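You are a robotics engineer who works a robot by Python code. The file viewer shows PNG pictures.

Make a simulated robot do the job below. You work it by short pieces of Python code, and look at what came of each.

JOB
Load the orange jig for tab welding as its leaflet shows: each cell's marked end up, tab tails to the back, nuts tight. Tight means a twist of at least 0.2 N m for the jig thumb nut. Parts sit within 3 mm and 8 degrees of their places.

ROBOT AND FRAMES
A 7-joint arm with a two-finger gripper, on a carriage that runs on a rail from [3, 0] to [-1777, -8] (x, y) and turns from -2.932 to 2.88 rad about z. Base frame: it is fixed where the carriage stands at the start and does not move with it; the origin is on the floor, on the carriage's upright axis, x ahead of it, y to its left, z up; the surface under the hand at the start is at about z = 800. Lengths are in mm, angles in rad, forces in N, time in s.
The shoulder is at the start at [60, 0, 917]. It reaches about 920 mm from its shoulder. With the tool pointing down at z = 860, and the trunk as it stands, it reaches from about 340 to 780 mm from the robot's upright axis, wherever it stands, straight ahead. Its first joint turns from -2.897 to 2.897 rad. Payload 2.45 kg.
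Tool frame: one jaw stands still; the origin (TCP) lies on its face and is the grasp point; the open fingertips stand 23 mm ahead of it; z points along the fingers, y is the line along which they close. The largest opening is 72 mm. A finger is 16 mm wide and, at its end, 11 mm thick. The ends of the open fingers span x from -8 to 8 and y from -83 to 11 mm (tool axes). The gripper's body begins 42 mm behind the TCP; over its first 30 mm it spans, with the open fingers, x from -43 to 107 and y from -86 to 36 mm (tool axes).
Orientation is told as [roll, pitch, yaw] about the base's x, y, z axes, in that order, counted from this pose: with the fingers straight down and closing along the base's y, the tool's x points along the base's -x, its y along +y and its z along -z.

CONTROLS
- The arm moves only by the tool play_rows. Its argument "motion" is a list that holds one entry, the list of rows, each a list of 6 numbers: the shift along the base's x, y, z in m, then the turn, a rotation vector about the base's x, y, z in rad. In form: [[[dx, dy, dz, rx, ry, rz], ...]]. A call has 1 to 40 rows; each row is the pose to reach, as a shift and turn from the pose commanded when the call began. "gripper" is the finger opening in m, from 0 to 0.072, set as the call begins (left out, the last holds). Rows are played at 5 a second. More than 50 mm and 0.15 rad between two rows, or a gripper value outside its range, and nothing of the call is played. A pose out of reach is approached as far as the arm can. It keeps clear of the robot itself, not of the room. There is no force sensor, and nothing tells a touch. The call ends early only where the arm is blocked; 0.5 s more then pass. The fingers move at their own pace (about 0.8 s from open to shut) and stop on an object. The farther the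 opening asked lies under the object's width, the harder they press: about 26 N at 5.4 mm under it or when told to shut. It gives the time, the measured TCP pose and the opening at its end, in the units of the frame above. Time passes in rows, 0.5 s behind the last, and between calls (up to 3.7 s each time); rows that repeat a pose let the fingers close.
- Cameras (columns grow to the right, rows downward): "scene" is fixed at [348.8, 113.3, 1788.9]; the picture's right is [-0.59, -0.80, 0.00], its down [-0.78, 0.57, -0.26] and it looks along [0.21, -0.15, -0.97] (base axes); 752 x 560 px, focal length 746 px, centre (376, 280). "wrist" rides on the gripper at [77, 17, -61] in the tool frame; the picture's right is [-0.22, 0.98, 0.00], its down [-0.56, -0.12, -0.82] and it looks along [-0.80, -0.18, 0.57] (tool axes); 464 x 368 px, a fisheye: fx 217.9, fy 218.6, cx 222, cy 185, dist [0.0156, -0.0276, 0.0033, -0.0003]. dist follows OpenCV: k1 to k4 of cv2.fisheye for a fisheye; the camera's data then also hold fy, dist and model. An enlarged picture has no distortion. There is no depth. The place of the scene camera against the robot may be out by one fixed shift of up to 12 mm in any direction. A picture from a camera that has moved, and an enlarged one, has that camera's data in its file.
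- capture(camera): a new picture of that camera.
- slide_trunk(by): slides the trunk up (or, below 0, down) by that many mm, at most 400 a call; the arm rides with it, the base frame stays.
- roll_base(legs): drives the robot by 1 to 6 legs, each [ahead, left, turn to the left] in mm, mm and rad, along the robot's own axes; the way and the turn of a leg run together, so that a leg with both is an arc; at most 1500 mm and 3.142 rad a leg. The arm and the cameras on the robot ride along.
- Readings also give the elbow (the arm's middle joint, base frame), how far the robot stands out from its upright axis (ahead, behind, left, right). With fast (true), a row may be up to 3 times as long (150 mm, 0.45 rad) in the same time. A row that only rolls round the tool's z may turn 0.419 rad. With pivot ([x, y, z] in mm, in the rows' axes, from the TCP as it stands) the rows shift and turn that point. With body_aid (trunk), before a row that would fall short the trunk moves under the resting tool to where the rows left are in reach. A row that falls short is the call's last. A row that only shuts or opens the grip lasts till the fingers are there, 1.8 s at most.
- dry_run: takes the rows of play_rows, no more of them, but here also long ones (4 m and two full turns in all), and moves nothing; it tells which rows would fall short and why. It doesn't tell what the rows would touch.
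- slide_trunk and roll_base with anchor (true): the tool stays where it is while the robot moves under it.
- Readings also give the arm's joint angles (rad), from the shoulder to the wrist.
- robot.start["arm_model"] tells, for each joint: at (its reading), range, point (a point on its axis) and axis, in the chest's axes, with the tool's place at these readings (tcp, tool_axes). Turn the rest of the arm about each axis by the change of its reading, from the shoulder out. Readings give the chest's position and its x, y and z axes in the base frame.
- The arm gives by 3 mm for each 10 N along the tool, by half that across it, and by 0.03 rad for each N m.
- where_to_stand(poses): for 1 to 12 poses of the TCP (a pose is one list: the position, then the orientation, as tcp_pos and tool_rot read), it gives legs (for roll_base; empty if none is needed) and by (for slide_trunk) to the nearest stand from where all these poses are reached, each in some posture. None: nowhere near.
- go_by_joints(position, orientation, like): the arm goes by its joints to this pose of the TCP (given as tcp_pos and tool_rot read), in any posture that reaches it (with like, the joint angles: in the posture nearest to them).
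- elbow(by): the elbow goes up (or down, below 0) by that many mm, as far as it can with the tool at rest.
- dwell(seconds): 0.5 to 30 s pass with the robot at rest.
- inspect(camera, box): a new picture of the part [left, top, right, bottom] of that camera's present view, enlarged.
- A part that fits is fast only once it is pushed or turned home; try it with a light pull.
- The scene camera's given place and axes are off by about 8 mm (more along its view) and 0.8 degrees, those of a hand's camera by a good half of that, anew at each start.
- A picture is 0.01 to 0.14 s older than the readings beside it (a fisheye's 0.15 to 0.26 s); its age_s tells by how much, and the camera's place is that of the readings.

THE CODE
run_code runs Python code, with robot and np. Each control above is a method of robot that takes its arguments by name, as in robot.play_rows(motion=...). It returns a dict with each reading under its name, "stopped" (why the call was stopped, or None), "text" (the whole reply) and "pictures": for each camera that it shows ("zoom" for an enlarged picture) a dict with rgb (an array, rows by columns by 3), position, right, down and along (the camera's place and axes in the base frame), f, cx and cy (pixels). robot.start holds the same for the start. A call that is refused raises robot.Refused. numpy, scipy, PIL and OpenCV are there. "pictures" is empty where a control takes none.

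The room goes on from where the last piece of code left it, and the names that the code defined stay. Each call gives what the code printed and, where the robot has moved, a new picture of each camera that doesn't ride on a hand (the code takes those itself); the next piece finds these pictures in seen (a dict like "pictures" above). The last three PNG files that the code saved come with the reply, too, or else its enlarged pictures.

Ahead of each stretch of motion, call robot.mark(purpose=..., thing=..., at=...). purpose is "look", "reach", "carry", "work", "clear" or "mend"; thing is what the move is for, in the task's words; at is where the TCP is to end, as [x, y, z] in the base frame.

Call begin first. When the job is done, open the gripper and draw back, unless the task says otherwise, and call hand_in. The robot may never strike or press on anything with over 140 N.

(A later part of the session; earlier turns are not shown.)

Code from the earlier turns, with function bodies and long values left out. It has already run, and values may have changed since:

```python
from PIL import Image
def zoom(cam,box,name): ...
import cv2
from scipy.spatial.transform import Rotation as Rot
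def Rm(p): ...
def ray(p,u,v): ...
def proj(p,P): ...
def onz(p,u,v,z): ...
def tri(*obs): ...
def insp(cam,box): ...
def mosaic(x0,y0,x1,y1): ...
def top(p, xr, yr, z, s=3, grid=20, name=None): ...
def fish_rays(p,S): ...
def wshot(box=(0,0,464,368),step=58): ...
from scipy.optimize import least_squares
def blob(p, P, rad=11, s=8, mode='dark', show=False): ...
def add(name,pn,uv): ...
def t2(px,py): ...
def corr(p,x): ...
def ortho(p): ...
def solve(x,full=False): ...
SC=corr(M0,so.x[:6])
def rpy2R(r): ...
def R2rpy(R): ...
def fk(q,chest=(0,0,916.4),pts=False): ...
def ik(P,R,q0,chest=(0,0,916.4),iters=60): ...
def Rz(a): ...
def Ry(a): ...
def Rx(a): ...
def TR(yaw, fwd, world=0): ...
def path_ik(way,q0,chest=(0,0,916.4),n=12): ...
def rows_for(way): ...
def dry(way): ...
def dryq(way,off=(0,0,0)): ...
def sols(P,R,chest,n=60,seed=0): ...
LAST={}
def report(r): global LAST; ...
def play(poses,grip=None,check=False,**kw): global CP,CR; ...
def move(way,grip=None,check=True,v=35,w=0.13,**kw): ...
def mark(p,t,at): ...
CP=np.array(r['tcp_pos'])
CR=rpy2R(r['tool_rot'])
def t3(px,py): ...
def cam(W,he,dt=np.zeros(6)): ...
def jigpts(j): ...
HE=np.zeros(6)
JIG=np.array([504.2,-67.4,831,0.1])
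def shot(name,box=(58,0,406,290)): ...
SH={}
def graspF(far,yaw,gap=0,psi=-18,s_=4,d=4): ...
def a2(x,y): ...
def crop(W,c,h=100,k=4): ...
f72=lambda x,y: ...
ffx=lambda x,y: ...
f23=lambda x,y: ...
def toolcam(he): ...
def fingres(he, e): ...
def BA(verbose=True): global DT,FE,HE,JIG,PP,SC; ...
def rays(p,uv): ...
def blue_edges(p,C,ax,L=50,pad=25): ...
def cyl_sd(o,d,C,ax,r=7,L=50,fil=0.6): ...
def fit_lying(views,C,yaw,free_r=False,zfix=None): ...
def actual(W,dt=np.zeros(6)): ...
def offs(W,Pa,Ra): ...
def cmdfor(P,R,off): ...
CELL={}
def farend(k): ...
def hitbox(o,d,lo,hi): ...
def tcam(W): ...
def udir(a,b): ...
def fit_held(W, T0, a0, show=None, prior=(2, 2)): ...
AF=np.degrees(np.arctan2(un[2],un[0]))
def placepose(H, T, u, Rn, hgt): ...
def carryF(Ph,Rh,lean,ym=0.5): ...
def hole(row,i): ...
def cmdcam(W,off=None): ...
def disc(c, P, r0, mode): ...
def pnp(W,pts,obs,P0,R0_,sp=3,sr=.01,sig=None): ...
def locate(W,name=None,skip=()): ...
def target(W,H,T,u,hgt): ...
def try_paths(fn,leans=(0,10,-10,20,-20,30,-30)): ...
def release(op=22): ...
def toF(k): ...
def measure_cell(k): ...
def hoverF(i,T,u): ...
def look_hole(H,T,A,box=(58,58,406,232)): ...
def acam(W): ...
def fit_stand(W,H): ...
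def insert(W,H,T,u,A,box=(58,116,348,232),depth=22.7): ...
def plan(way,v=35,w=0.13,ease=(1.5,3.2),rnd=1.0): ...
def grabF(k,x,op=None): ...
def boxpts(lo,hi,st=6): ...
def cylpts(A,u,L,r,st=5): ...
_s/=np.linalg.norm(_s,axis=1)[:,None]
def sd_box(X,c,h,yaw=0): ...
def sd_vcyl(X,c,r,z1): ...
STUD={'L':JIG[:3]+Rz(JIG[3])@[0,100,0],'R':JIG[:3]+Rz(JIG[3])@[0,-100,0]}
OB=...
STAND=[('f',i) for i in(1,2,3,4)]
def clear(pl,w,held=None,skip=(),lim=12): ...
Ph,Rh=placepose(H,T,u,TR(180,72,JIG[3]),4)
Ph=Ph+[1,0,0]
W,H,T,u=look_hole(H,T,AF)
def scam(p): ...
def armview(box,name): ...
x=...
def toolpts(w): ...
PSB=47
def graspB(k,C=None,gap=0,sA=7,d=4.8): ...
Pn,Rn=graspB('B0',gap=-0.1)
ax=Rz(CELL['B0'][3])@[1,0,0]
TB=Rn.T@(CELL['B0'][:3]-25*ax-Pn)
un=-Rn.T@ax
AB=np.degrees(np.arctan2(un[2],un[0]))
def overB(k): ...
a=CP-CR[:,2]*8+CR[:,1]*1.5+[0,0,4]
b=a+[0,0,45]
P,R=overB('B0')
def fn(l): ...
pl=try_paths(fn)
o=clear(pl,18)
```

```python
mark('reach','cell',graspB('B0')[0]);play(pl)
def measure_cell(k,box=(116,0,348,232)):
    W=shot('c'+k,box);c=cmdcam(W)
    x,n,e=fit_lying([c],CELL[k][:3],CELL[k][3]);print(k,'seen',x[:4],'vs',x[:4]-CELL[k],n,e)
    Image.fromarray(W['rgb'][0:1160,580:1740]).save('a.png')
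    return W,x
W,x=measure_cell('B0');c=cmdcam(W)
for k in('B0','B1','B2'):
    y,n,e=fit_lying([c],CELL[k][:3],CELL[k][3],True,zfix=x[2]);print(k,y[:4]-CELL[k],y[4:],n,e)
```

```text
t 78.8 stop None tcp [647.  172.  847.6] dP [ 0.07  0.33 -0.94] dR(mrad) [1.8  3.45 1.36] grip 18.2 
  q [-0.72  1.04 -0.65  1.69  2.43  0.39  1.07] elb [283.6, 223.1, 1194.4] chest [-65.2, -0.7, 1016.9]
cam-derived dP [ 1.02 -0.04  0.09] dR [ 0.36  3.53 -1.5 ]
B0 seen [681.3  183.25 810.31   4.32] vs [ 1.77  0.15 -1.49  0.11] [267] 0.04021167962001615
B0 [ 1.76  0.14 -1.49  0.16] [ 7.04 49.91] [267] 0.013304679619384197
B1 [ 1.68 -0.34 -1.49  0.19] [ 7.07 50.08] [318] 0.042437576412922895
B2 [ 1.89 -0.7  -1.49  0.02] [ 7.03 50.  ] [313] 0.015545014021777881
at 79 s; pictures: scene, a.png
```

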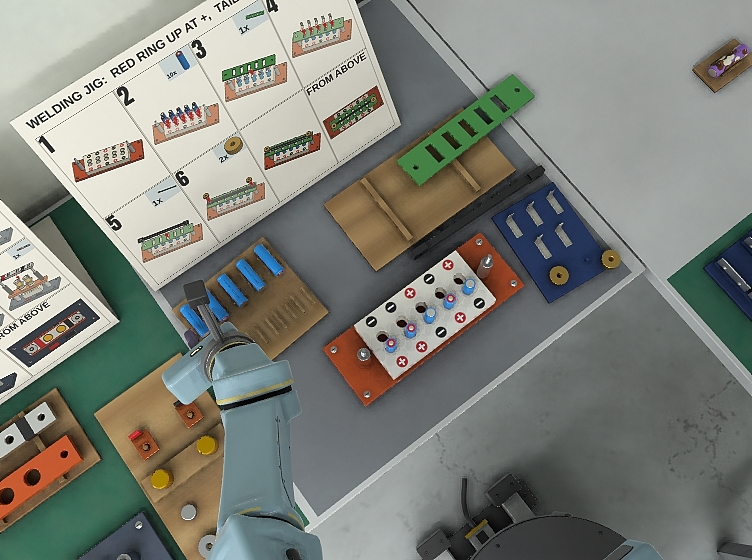

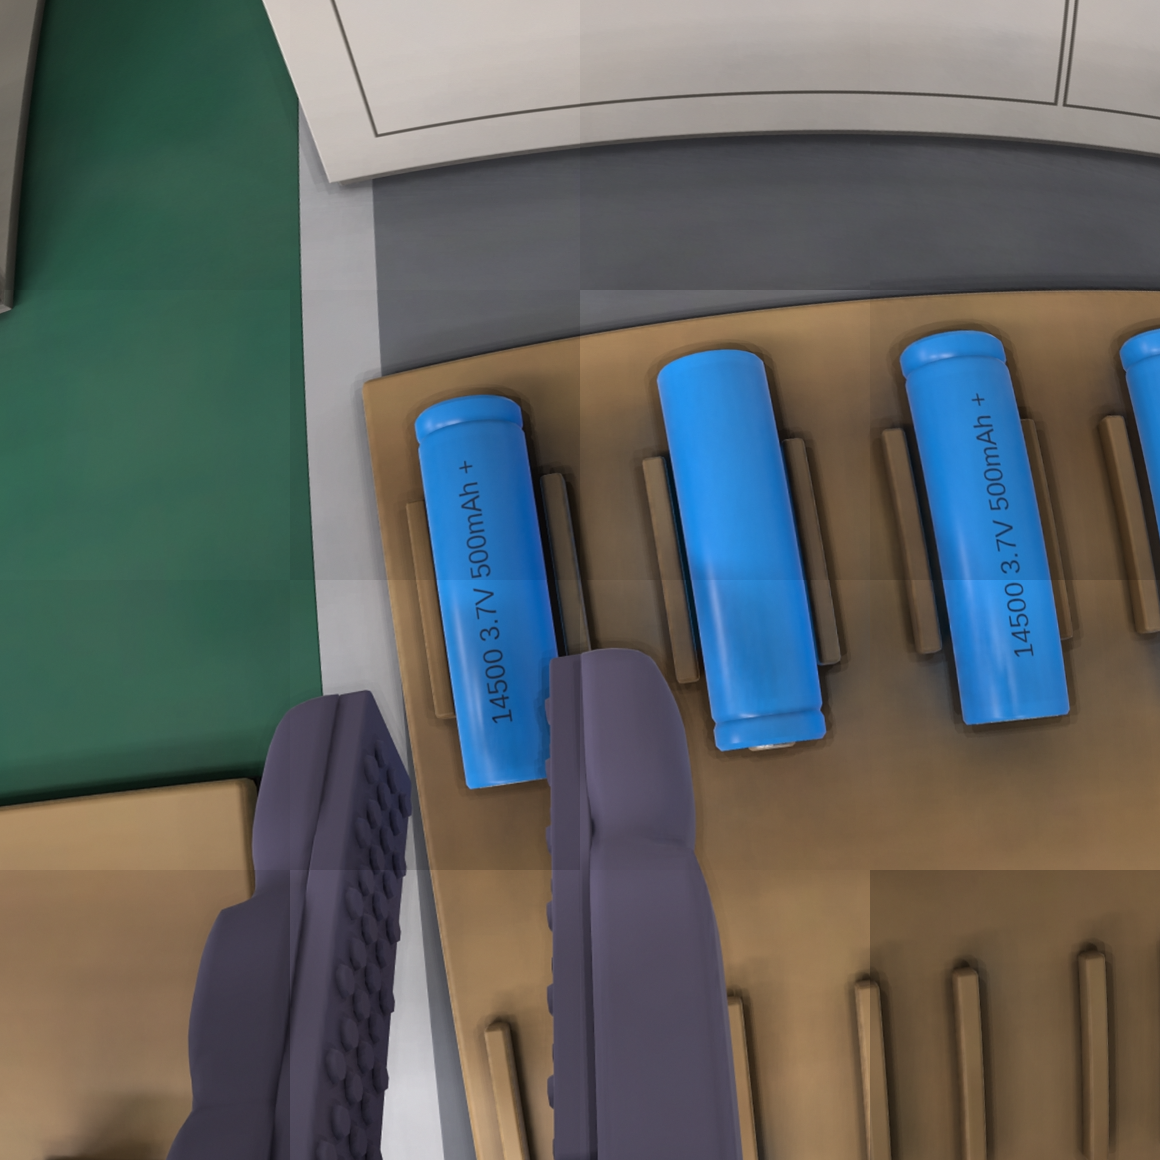

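```python
CL=49.7
def grabB(k,x,op=22):
    C=x[:3].copy();C[2]=np.clip((x[2]+0.7+811.8)/2-0.2,810.8,812.5)
    P,R=graspB(k,C,gap=0.4)
    mark('reach','cell',P)
    move([(P+[-1,0,10]+R[:,1]*1.8,R,10),(P,R,7)],grip=op)
    play([(CP,CR)],grip=8)
    assert 11.0<LAST['grip_width']<14.5
    G=shot('g'+k,(174,58,290,174));T,u=fit_held(G,TB,AB,prior=(3,2),show=True);u[1]=0
    Image.fromarray(G['dbg'][300:1000,800:1400]).save('b.png');return T,u
def hoverB(i,T,u):
    H=hole('b',i);Ph,Rh=placepose(H,T,u,TR(180,PSB-90,JIG[3]),4)
    def fn(l):
        up=CP+[-6,-1,40];mid=np.array([590,(up[1]+Ph[1])/2-10,925])
        return [(up,CR,22),(mid,Rx(l)@TR(180,2)),(Ph+[3,0,38],Rh),(Ph,Rh,12)]
    pl=try_paths(fn);o=clear(pl,13,cylpts(T,-u,50,7))
    assert o[('held','posts')][0]>8 and o[('held','cells')][0]>2
    mark('carry','cell',Ph-[0,0,27]);play(pl)
    return look_hole(H,T,AB,box=(58,0,406,232))
T,u=grabB('B0',x)
W,H,T,u=hoverB(3,T,u)
for i in(2,4): print(i,fit_stand(W,hole('f',i)))
Image.fromarray(W['rgb'][0:1160,290:2030]).save('a.png')
```

```text
t 80.1 stop None tcp [650.9 173.1 831.7] dP [-1.66 -0.61  3.76] dR(mrad) [ 1.41 -0.59  0.63] grip 21.8 
  q [-0.72  1.09 -0.66  1.65  2.45  0.4   1.08] elb [293.0, 227.2, 1177.9] chest [-65.5, -0.7, 1017.0]
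t 81.3 stop None tcp [652.6 174.3 829. ] dP [0.04 0.59 1.06] dR(mrad) [ 6.37 -3.25  1.76] grip 12.7 
  q [-0.72  1.1  -0.67  1.66  2.46  0.41  1.07] elb [292.1, 231.0, 1174.0] chest [-65.6, -0.8, 1017.0]
cam-derived dP [ 0.82 -0.29  1.57] dR [ 3.59 -3.12  0.1 ]
held [ -10.27   -6.95   15.12 -133.11   -0.35] sd [0.39 0.13 0.43 0.78 0.19] n 403 med 0.025
lean 0 rows 20
clearance {('fing', 'table'): (8.0, 0), ('fing', 'tray'): (-0.2, 0), ('held', 'table'): (4.9, 0), ('held', 'holder'): (3.7, 19), ('held', 'tray'): (-3.3, 0), ('held', 'cells'): (3.5, 18)} rows 20
t 86.3 stop None tcp [ 526.1 -105.   890.5] dP [-0.64  1.29  1.11] dR(mrad) [-3.63 -1.86  2.48] grip 12.7 
  q [-0.17  1.2  -0.78  1.1  -0.38  2.22  1.81] elb [384.0, 42.4, 1137.2] chest [-65.2, -0.7, 1016.6]
cam-derived dP [0.37 0.64 0.49] dR [-5.76  1.54  2.62]
locate {'mb1': 0.1, 'mb2': 0.2, 'mb3': 0.1, 'mb4': 0.1, 'sc1': 0.7} 
  off [-1.07  0.74  2.32] [-2.25 -0.59  0.25] sd [0.6  0.09 0.11] [1.39 9.32 2.36]
held [  -7.47   -5.45   13.06 -127.12    2.17] sd [0.66 0.19 0.41 1.31 0.33] n 323 med 0.125
bottom-hole [-3.    1.    6.19] axis [108.27 -35.07 993.5 ]
2 (array([ -0.61,   0.03, 858.13]), np.int64(211))
4 (array([ -1.92,  -0.21, 858.3 ]), np.int64(226))
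at 86 s; pictures: scene, b.png, a.png
```

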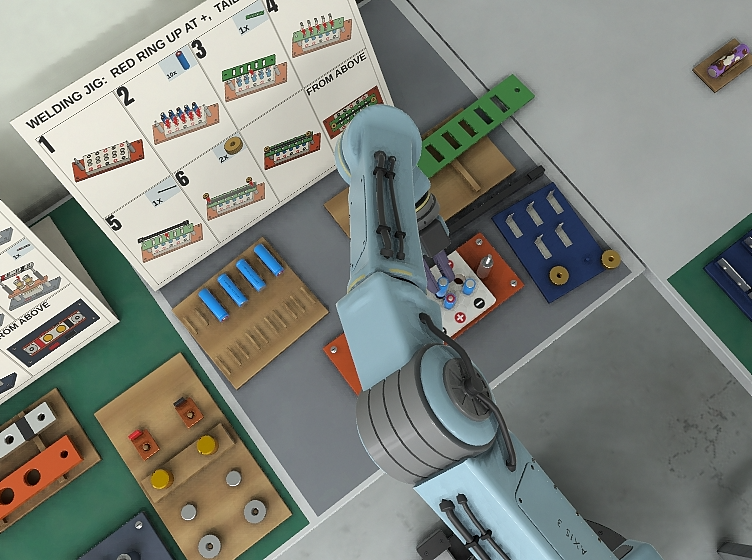

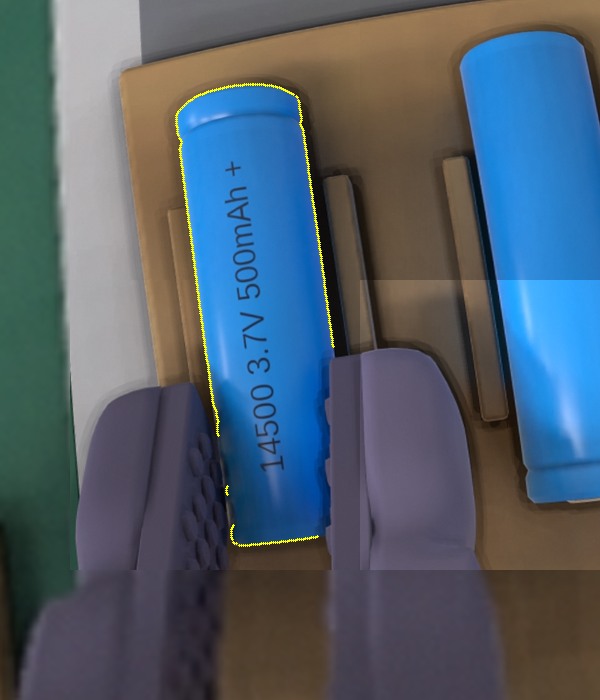

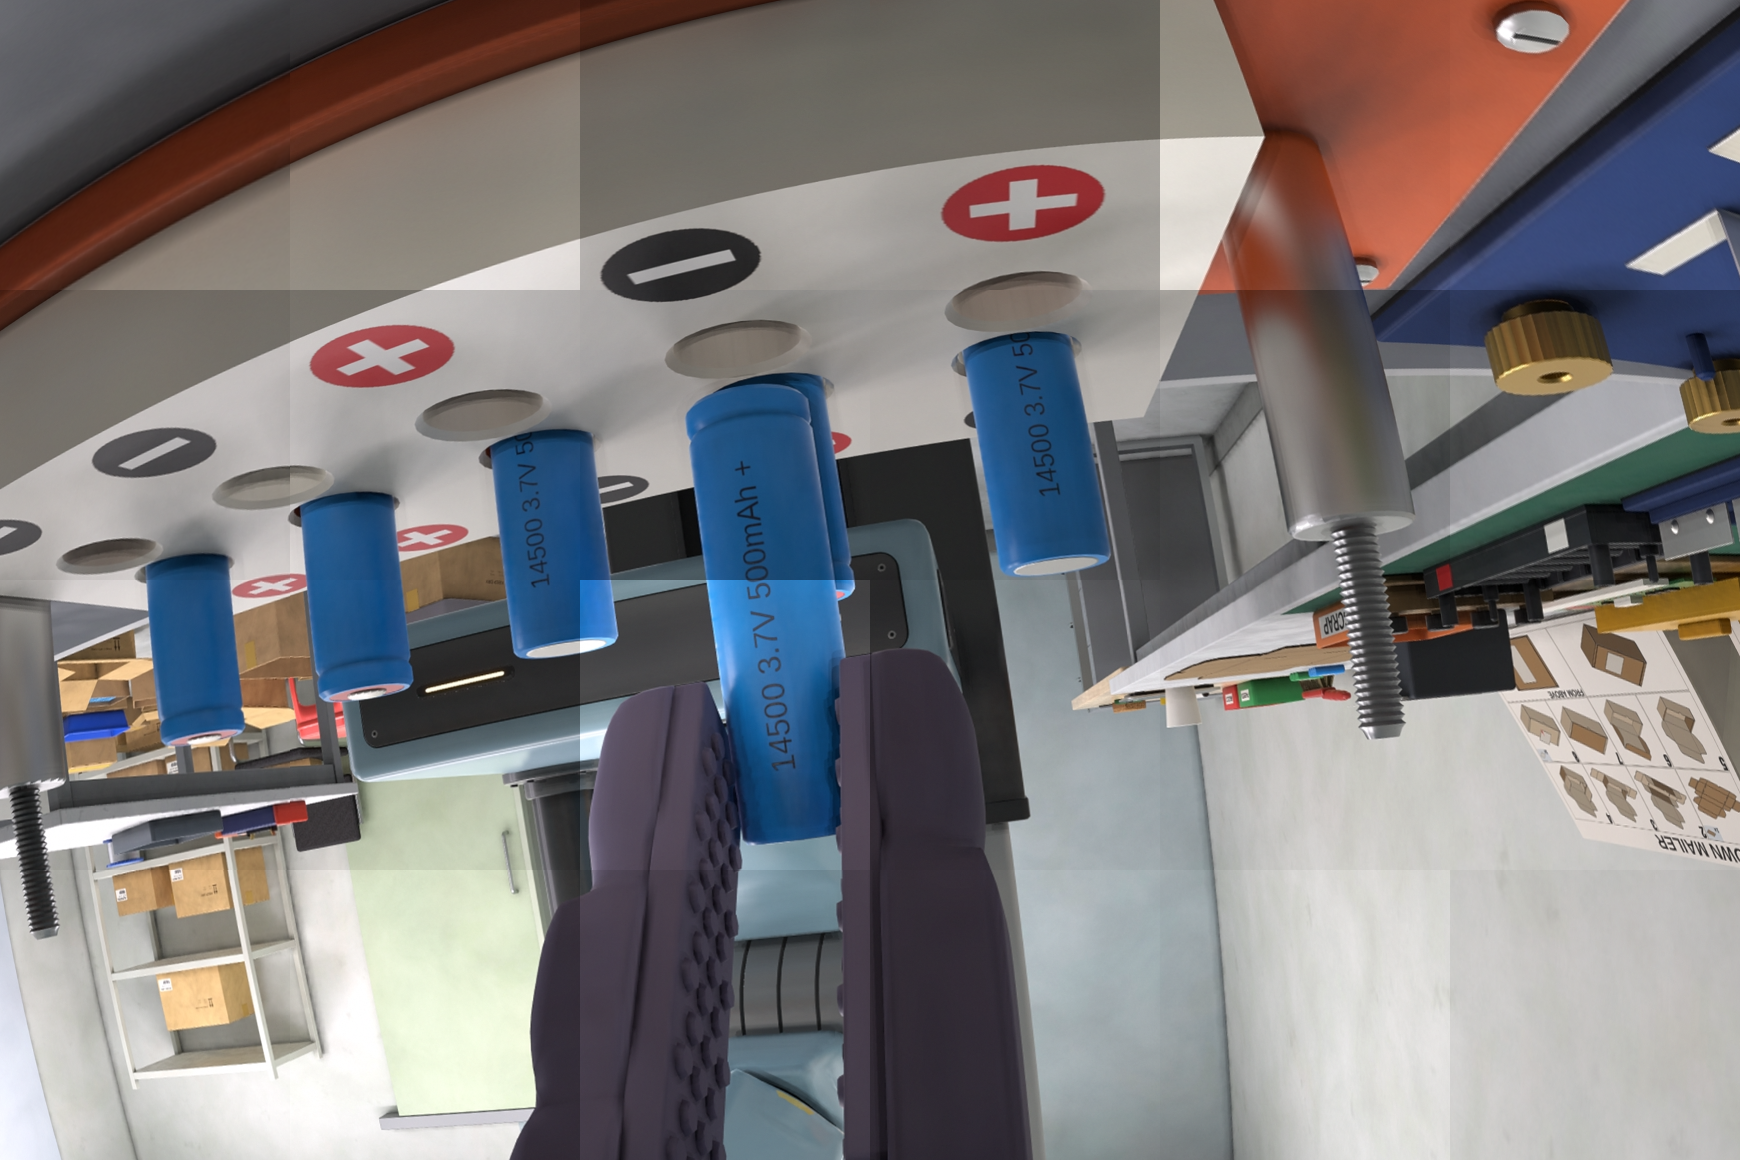

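```python
def pnp(W,pts,obs,P0,R0_,sp=3,sr=.004,sig=None):
    R0_=Rot.from_matrix([R0_,W['tool'][1]]).mean().as_matrix()
    def f(x):
        c=cam(dict(W,tool=(P0,R0_)),HE,x);e=(proj(c,pts)-obs)/(0.6 if sig is None else sig[:,None])
        return np.r_[e.ravel(),x[:3]/sp,x[3:]/sr]
    o=least_squares(f,np.zeros(6),x_scale=[1,1,1,.01,.01,.01],loss='soft_l1',f_scale=2)
    e=proj(cam(dict(W,tool=(P0,R0_)),HE,o.x),pts)-obs
    return P0+o.x[:3],Rot.from_rotvec(o.x[3:]).as_matrix()@R0_,e,np.sqrt(np.diag(np.linalg.inv(o.jac.T@o.jac)))
def slipcheck(W,T,u):
    c=tcam(W);d=rays(c,blue_edges(c,T-25*u,u)[::2]);sd=cyl_sd(c['position'],d,T-CL/2*u,u,7,CL)
    print('slip check: edge points within 0.15 mm',(np.abs(sd)<.15).sum(),'within 1 mm',(np.abs(sd)<1).sum());return (np.abs(sd)<.15).sum()
def overlay(W,T,u,Hs,name='a',box=(500,100,1700,1000)):
    im=W['rgb'].copy();c=tcam(W);an=np.linspace(0,2*np.pi,48)
    e=np.cross(u,[0,1,0]);e/=np.linalg.norm(e);f=np.cross(u,e)
    for t in(0,CL):
        for q in proj(c,T-t*u+7*(np.cos(an)[:,None]*e+np.sin(an)[:,None]*f)): cv2.circle(im,(int(round(q[0])),int(round(q[1]))),1,(255,255,0),-1)
    c=acam(W)
    for H_ in Hs:
        for q in proj(c,H_+8.4*np.stack([np.cos(an),np.sin(an),0*an],1)): cv2.circle(im,(int(round(q[0])),int(round(q[1]))),1,(0,255,0),-1)
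    Image.fromarray(im[box[1]:box[3],box[0]:box[2]]).save(name+'.png')
T,u=fit_held(SH['gB0'],TB,AB,prior=(3,.5));u[1]=0
Pa,Ra=locate(W);slipcheck(W,T,u)
print('bottom-hole',Pa+Ra@(T-CL*u)-H,'axis',Ra@u*1000)
overlay(W,T,u,[hole('b',i) for i in range(5)])
```

```text
held [ -10.24   -6.93   15.08 -133.03   -0.33] sd [0.23 0.09 0.25 0.43 0.13] n 403 med 0.026
locate {'mb1': 0.2, 'mb2': 0.2, 'mb3': 0.1, 'mb4': 0.1, 'sc1': 0.5} 
  off [-1.03  0.75  2.33] [-2.4  -0.13  0.59] sd [0.28 0.08 0.08] [1.24 3.95 2.01]
slip check: edge points within 0.15 mm 139 within 1 mm 368
bottom-hole [-1.26  0.6   6.32] axis [  5.61   2.44 999.96]
at 86 s; pictures: a.png
```

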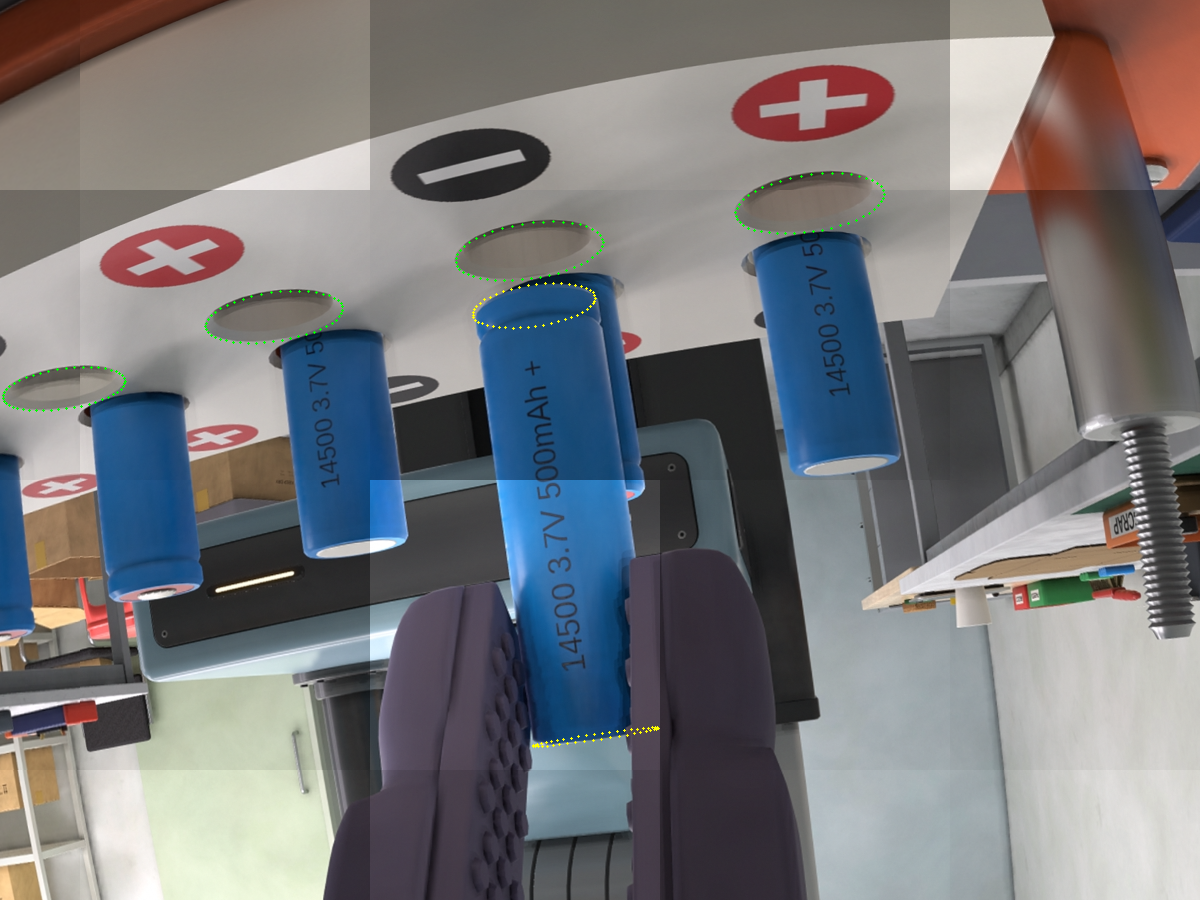

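```python
def refineB(W,T,u):
    c=tcam(W);uv=blue_edges(c,T-25*u,u);d=rays(c,uv);o=c['position']
    n=np.cross(T-o,u);n/=np.linalg.norm(n);n*=-np.sign(n[1])
    left=(d@n)*110>5.5
    fin=np.isfinite(hitbox(o,d,[-8.6,-W['grip']-13,-32],[8.6,-W['grip']+.5,23.8]))
    d=d[left&~fin];a=np.degrees(np.arctan2(u[2],u[0]))
    def m(y): uu=udir(a,y[1]);return T+[0,y[0],0]+uu*y[2],uu
    def sd(y,d): Tt,uu=m(y);return cyl_sd(o,d,Tt-CL/2*uu,uu,7,CL)
    x=np.zeros(3)
    for th in(1.2,.4):
        k=np.abs(sd(x,d))<th;x=least_squares(lambda y:np.r_[sd(y,d[k])/.25,y[0]/.5,y[1]/1,y[2]/.5],x,loss='soft_l1',f_scale=.5).x
    print('refine',x,k.sum(),len(d),np.median(np.abs(sd(x,d[k]))).round(3));return m(x)
T,u=refineB(W,T,u)
print('bottom-hole',Pa+Ra@(T-CL*u)-H,'axis',Ra@u*1000)
P1,R=target(W,H,T,u,2);P2,_=target(W,H,T,u,-4)
move([(P1,R,3),(P2,R,3)],check=False)
W=shot('h',(58,0,406,174));Pa,Ra=locate(W);T2,u2=refineB(W,T,u)
print('bottom-hole',Pa+Ra@(T2-CL*u2)-H,'axis',Ra@u2*1000)
overlay(W,T,u,[hole('b',i) for i in range(5)])
```

```text
refine [ 0.05 -0.25  0.11] 258 258 0.016
bottom-hole [-1.25  0.34  6.43] axis [  5.58   6.77 999.96]
t 87.8 stop None tcp [ 527.1 -106.3  879. ] dP [-0.6   0.69 -0.02] dR(mrad) [ 1.97  4.83 -3.14] grip 12.7 
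  q [-0.17  1.22 -0.78  1.09 -0.36  2.2   1.82] elb [384.3, 40.1, 1129.6] chest [-65.4, -0.6, 1016.6]
cam-derived dP [ 0.32 -1.22 -0.3 ] dR [-1.31  5.62  1.25]
locate {'mb1': 0.2, 'mb2': 0.2, 'mb3': 0.1, 'mb4': 0.1, 'sc1': 0.6} 
  off [-1.26  0.3   0.16] [-0.01  2.55 -0.85] sd [0.24 0.06 0.07] [1.07 3.95 2.03]
refine [ 0.   -0.24 -0.  ] 224 226 0.018
bottom-hole [-0.36 -0.29 -6.1 ] axis [  2.68  -2.46 999.99]
at 88 s; pictures: scene, a.png
```

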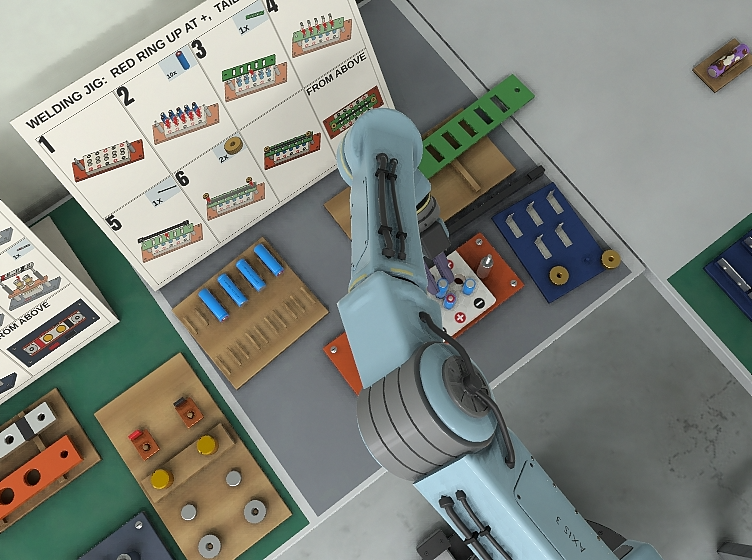

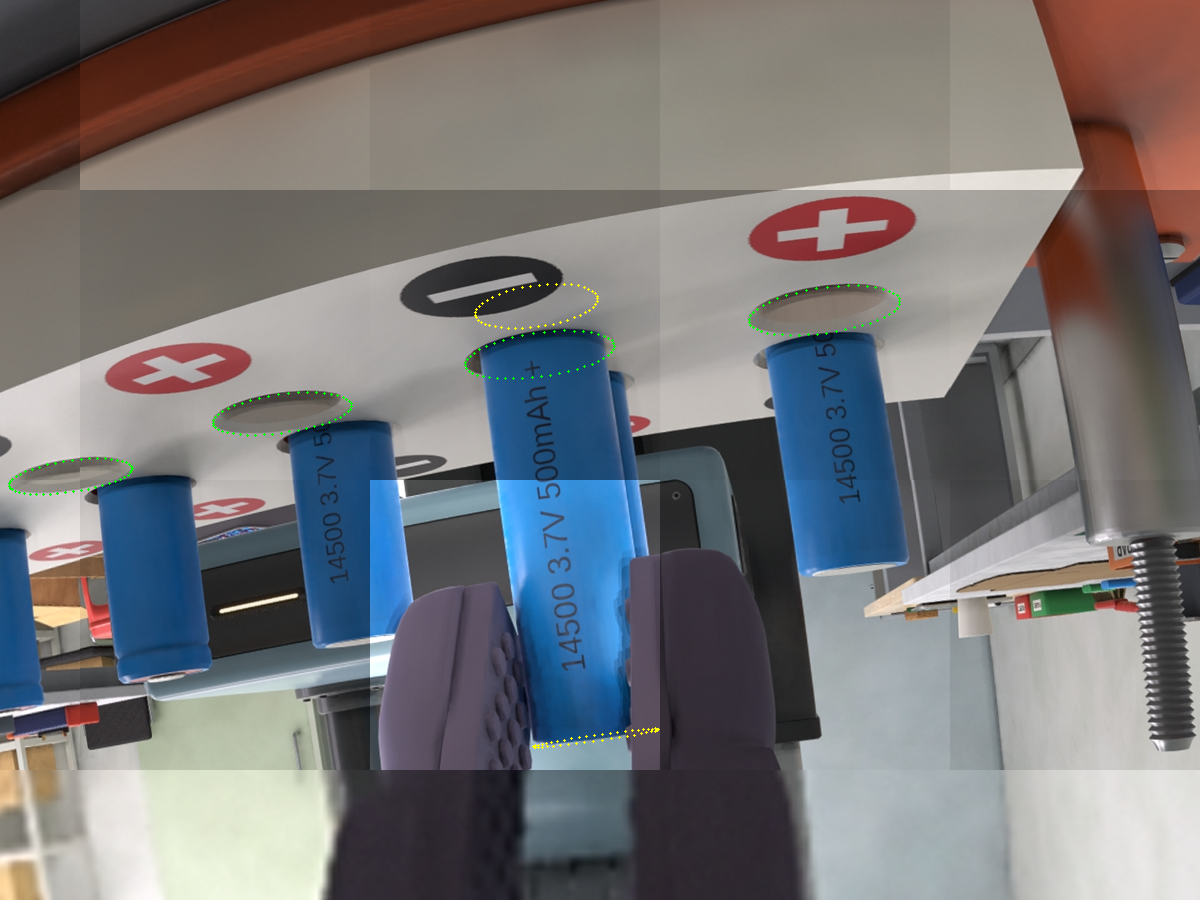

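```python
def seatcheck(H,T,u):
    W=shot('s',(58,58,406,174));Pa,Ra=locate(W);T2,u2=refineB(W,T,u)
    e=Pa+Ra@(T2-CL*u2)-H;print('seat',e,'axis',Ra@u2*1000)
    overlay(W,T,u,[H],'b',(400,250,1800,950));assert e[2]<-20.5,'not seated'
def toB(k):
    P,R=overB(k)
    a=CP+[5,0,5]+CR[:,1]*1.5;b=a+[12,0,42]
    def fn(l): return [(a,CR,8),(b,CR,25),(np.array([590,(b[1]+P[1])/2-10,925]),Rx(l)@TR(180,2)),(P+[-6,0,30],R),(P,R,13)]
    pl=try_paths(fn);o=clear(pl,18);assert o[('wrist','posts')][0]>10
    mark('reach','cell',graspB(k)[0]);play(pl)
P2,_=target(W,H,T,u,-22.9)
move([(P2,CR,7)],check=False)
seatcheck(H,T,u);STAND.append(('b',3))
release(18)
toB('B1')
W,x=measure_cell('B1')
```

```text
t 89.1 stop None tcp [ 527.9 -106.8  864.2] dP [-0.02 -0.23  1.92] dR(mrad) [-2.39  3.78 -0.04] grip 12.7 
  q [-0.17  1.25 -0.78  1.09 -0.32  2.17  1.84] elb [388.1, 41.5, 1119.5] chest [-65.5, -0.7, 1016.7]
cam-derived dP [0.28 0.47 1.24] dR [-3.99  5.11  2.38]
locate {'mb1': 0.2, 'mb2': 0.2, 'mb3': 0.1, 'mb4': 0.1} 
  off [-1.62  0.05  1.22] [-1.39  2.3  -1.1 ] sd [0.2  0.05 0.05] [0.97 4.   2.45]
refine [-0.05 -0.37 -0.  ] 87 90 0.011
seat [ -0.49  -0.25 -21.79] axis [   2.42    1.07 1000.  ]
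t 89.7 stop None tcp [ 529.1 -107.5  862.3] dP [ 1.18 -0.93  0.02] dR(mrad) [ 2.78 -1.15  3.18] grip 17.5 
  q [-0.17  1.25 -0.77  1.09 -0.32  2.17  1.84] elb [385.7, 40.5, 1118.1] chest [-65.2, -0.7, 1016.6]
lean 0 rows 20
clearance {('fing', 'holder'): (8.8, 0), ('fing', 'cells'): (0.3, 0), ('body', 'wood'): (6.3, 0)} rows 20
t 94.1 stop None tcp [649.7 139.5 847.9] dP [-0.24 -0.21 -0.64] dR(mrad) [-0.17  2.3   1.3 ] grip 17.5 
  q [-0.81  1.16 -0.92  1.71  2.16  0.62  1.36] elb [278.9, 257.8, 1154.8] chest [-64.7, 0.6, 1017.4]
cam-derived dP [1.17 1.25 0.34] dR [-1.98  3.24  2.2 ]
B1 seen [679.08 155.57 786.42   5.32] vs [ -3.45   4.41 -25.38   1.06] [92] 0.14150518440333604
at 94 s; pictures: scene, b.png, a.png
```

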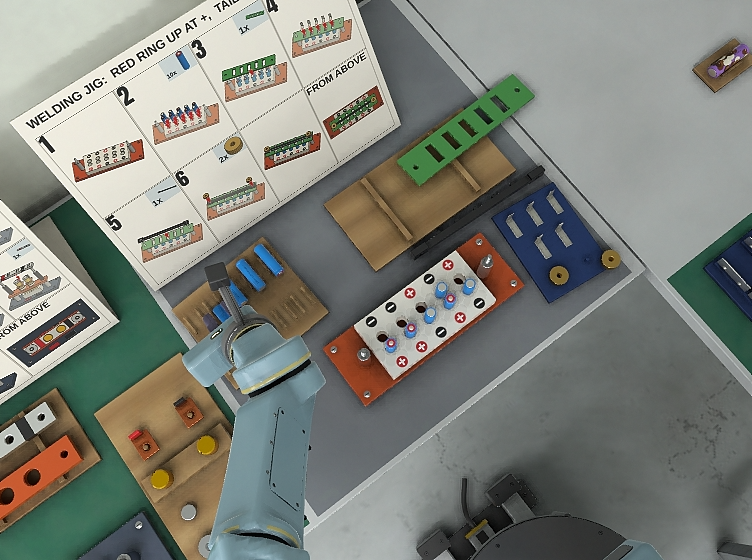

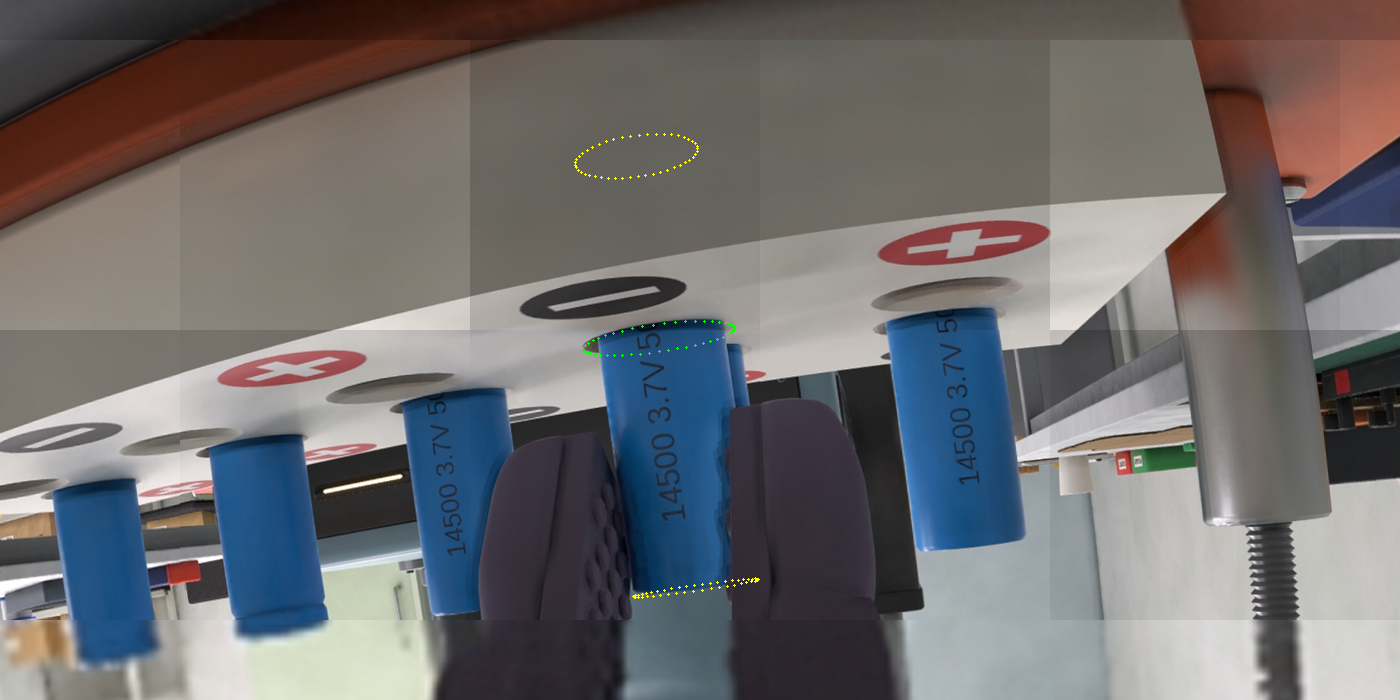

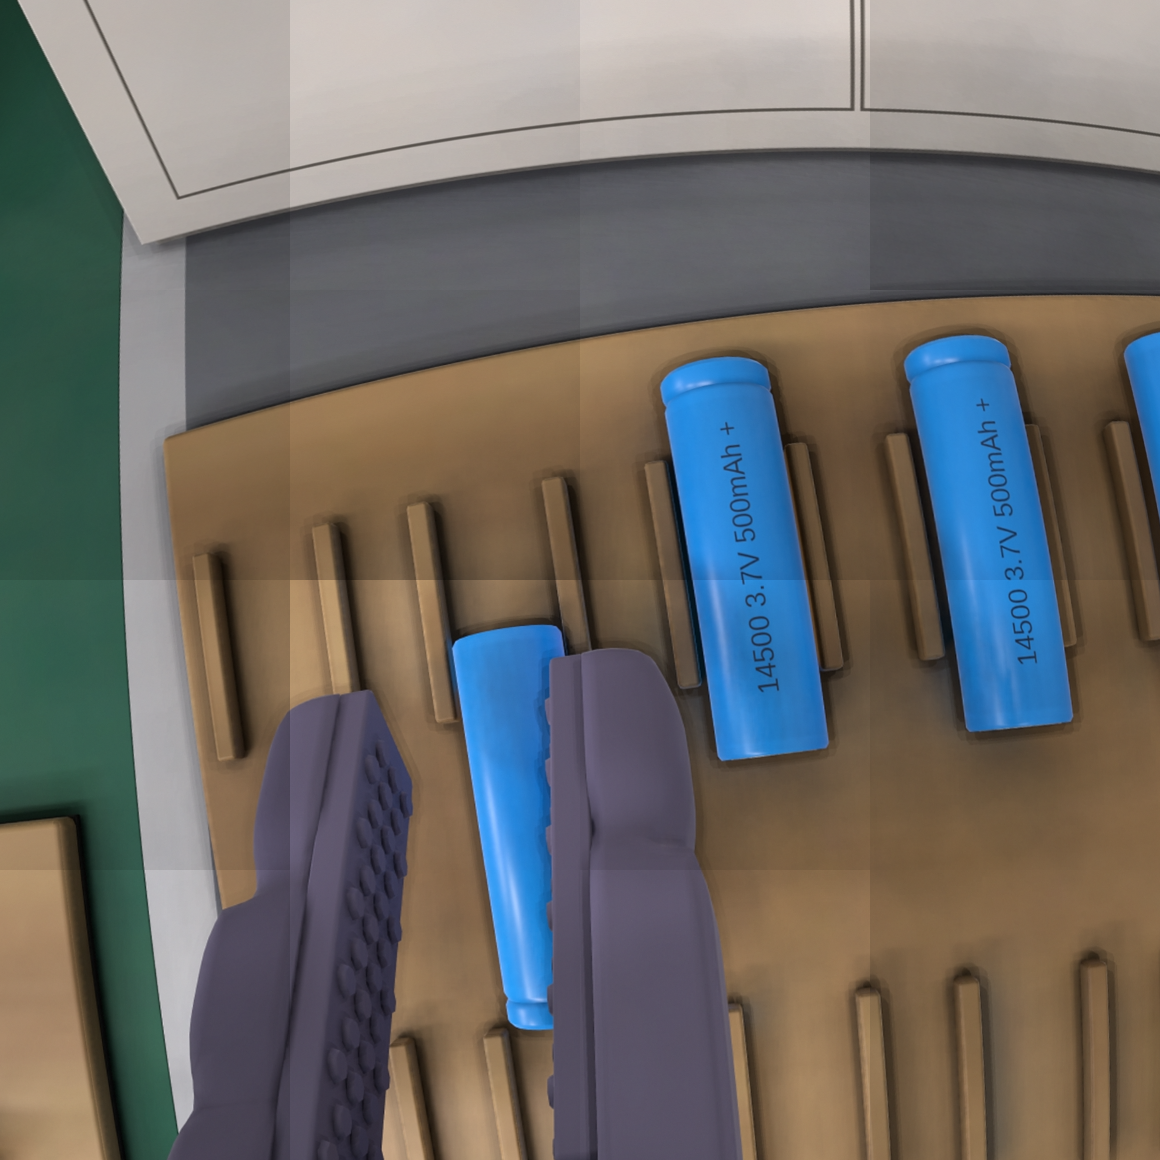

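```python
c=cmdcam(W)
print(onz(c,507+580,630,811.5),onz(c,535+580,1028,811.5))
for k in('B2','B3'):
    y,n,e=fit_lying([c],CELL[k][:3],CELL[k][3]);print(k,y[:4]-CELL[k],n,e)
x,n,e=fit_lying([c],np.array([652,149,811]),4.3,zfix=y[2]);print(x,n,e)
M1=scam(mosaic(140,50,660,430)) if False else mosaic(140,50,660,430)
for k in('position','right','down','along'): M1[k]=SC[k]
top(M1,(380,760),(-420,220),808,s=2,grid=40,name='a');
top(SC,(380,760),(-420,220),808,s=2,grid=40,name='b');
```

```text
[678.89 149.59 811.5 ] [627.11 149.49 811.5 ]
B2 [ 1.44 -0.45  0.05 -0.05] [322] 0.029363245135033522
B3 [ 1.39 -0.75  0.03 -0.18] [316] 0.027318728580717155
[653.46 147.79 811.83   4.68   7.    49.7 ] [196] 0.017671519987834672
at 94 s; pictures: a.png, b.png
```

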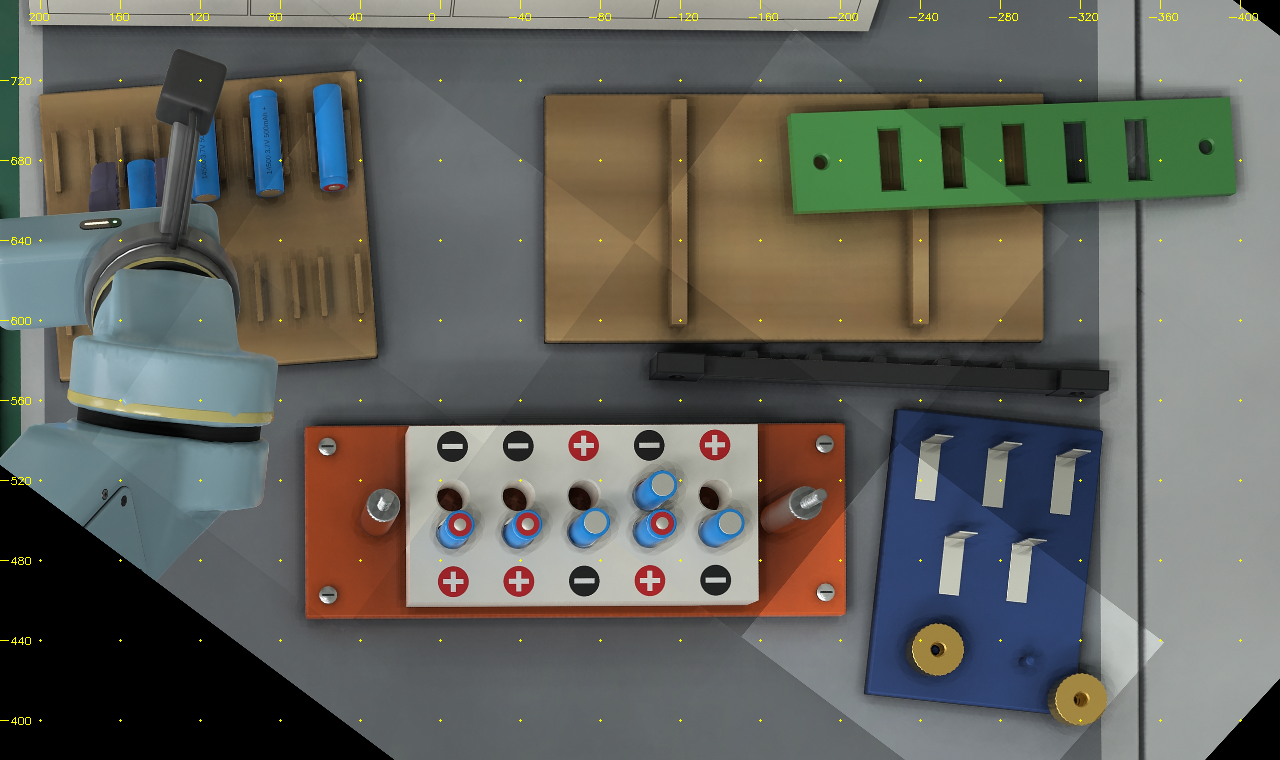

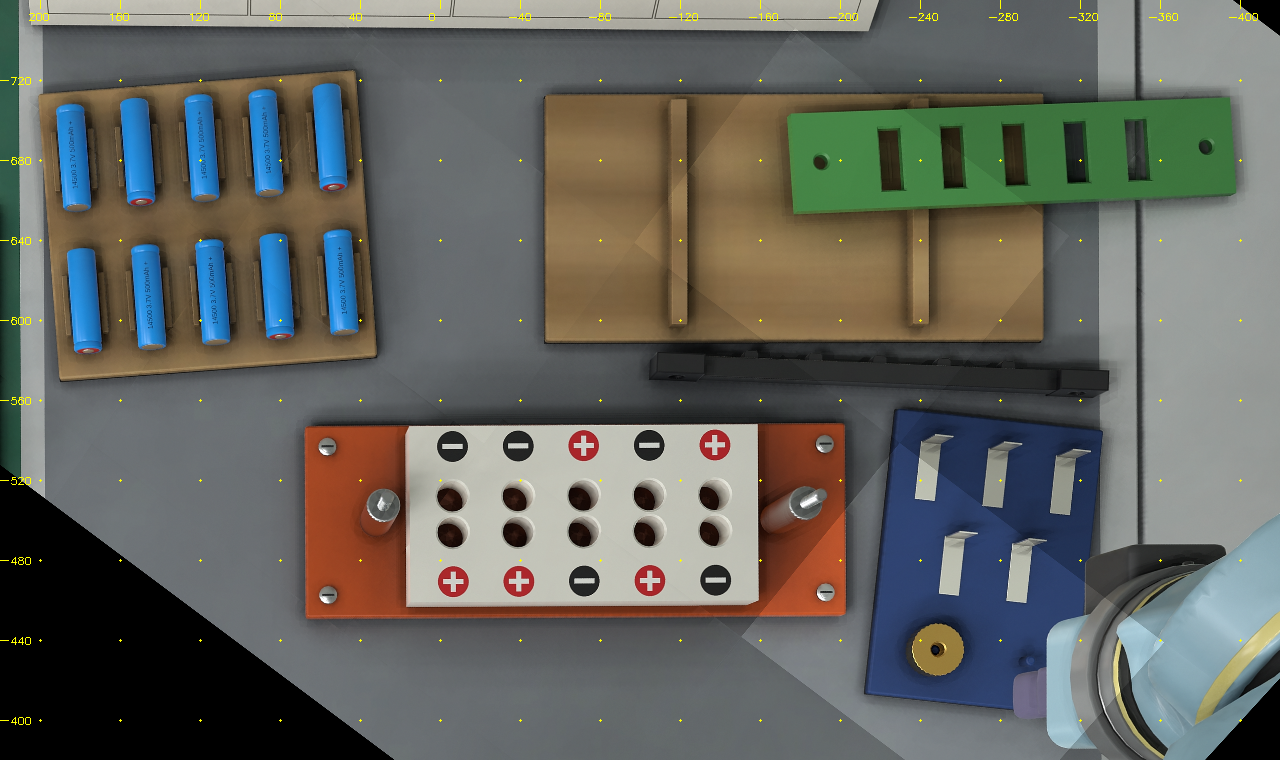

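```python
CELL['B1']=x[:4].copy()
def grabB(k,x,op=22,pre=False):
    C=x[:3].copy();C[2]=np.clip((x[2]+811.8)/2-0.3,810.8,812.5)
    P,R=graspB(k,C,gap=0.4)
    mark('reach','cell',P)
    move(([(P+[0,0,18]+R[:,1]*2,R,15)] if pre else [])+[(P+[-1,0,10]+R[:,1]*1.8,R,10),(P,R,7)],grip=op)
    play([(CP,CR)],grip=8)
    assert 11.0<LAST['grip_width']<14.5
    G=shot('g'+k,(174,58,290,174));T,u=fit_held(G,TB,AB,prior=(3,.5),show=True)
    Image.fromarray(G['dbg'][300:1000,800:1400]).save('b.png');return T,u
def hoverB(i,T,u):
    H=hole('b',i);Ph,Rh=placepose(H,T,u,TR(180,PSB-90,JIG[3]),3.5);Ph=Ph+[1,-.4,0]
    def fn(l):
        up=CP+[-6,-1,40];mid=np.array([590,(up[1]+Ph[1])/2-10,925])
        return [(up,CR,22),(mid,Rx(l)@TR(180,2)),(Ph+[3,0,38],Rh),(Ph,Rh,10)]
    pl=try_paths(fn);o=clear(pl,13,cylpts(T,-u,50,7))
    assert o[('held','posts')][0]>8 and o[('held','cells')][0]>2
    mark('carry','cell',Ph-[0,0,27]);play(pl)
    W=shot('h',(58,0,406,174));Pa,Ra=locate(W);T,u=refineB(W,T,u)
    print('bottom-hole',Pa+Ra@(T-CL*u)-H,'axis',Ra@u*1000)
    overlay(W,T,u,[hole('b',i) for i in range(5)]);return W,H,T,u
T,u=grabB('B1',x,pre=True)
W,H,T,u=hoverB(4,T,u)
```

```text
t 95.7 stop None tcp [623.6 137.6 828.7] dP [-1.2  -0.41  0.45] dR(mrad) [-0.18  2.3  -6.15] grip 21.5 
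  q [-0.86  1.2  -0.95  1.8   2.26  0.7   1.27] elb [269.1, 273.2, 1143.7] chest [-64.7, 0.5, 1017.4]
t 96.8 stop None tcp [625.4 138.5 828.5] dP [0.6  0.49 0.25] dR(mrad) [1.17 2.41 5.31] grip 12.7 
  q [-0.86  1.2  -0.95  1.8   2.25  0.71  1.26] elb [275.0, 269.0, 1138.3] chest [-64.6, 0.5, 1017.4]
cam-derived dP [1.34 0.42 0.37] dR [0.47 2.8  1.57]
held [  -9.6    -6.81   15.41 -134.49    0.78] sd [0.43 0.15 0.48 0.89 0.21] n 422 med 0.037
lean 0 rows 20
clearance {('fing', 'table'): (8.4, 0), ('fing', 'tray'): (0.2, 0), ('held', 'table'): (5.5, 0), ('held', 'holder'): (3.2, 19), ('held', 'tray'): (-2.7, 0), ('held', 'cells'): (4.7, 19)} rows 20
t 101.2 stop None tcp [ 529.  -137.9  888.4] dP [ 1.28  0.6  -0.91] dR(mrad) [ 0.7  -1.33  0.31] grip 12.7 
  q [-0.1   1.23 -0.76  1.03 -0.45  2.25  1.77] elb [384.2, 16.2, 1125.7] chest [-64.1, -0.8, 1016.1]
cam-derived dP [ 0.97  0.56 -1.43] dR [-1.93 -1.    1.4 ]
locate {'mb2': 0.1, 'mb3': 0.2, 'mb4': 0.1, 'sc3': 0.8} 
  off [-0.18  0.73 -0.08] [-0.87  0.09  1.  ] sd [0.29 0.11 0.12] [1.62 3.32 2.36]
refine [-0.28 -0.69  0.  ] 180 180 0.015
bottom-hole [ 0.81 -0.73  3.43] axis [ -0.09  26.51 999.65]
at 101 s; pictures: scene, b.png, a.png
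```

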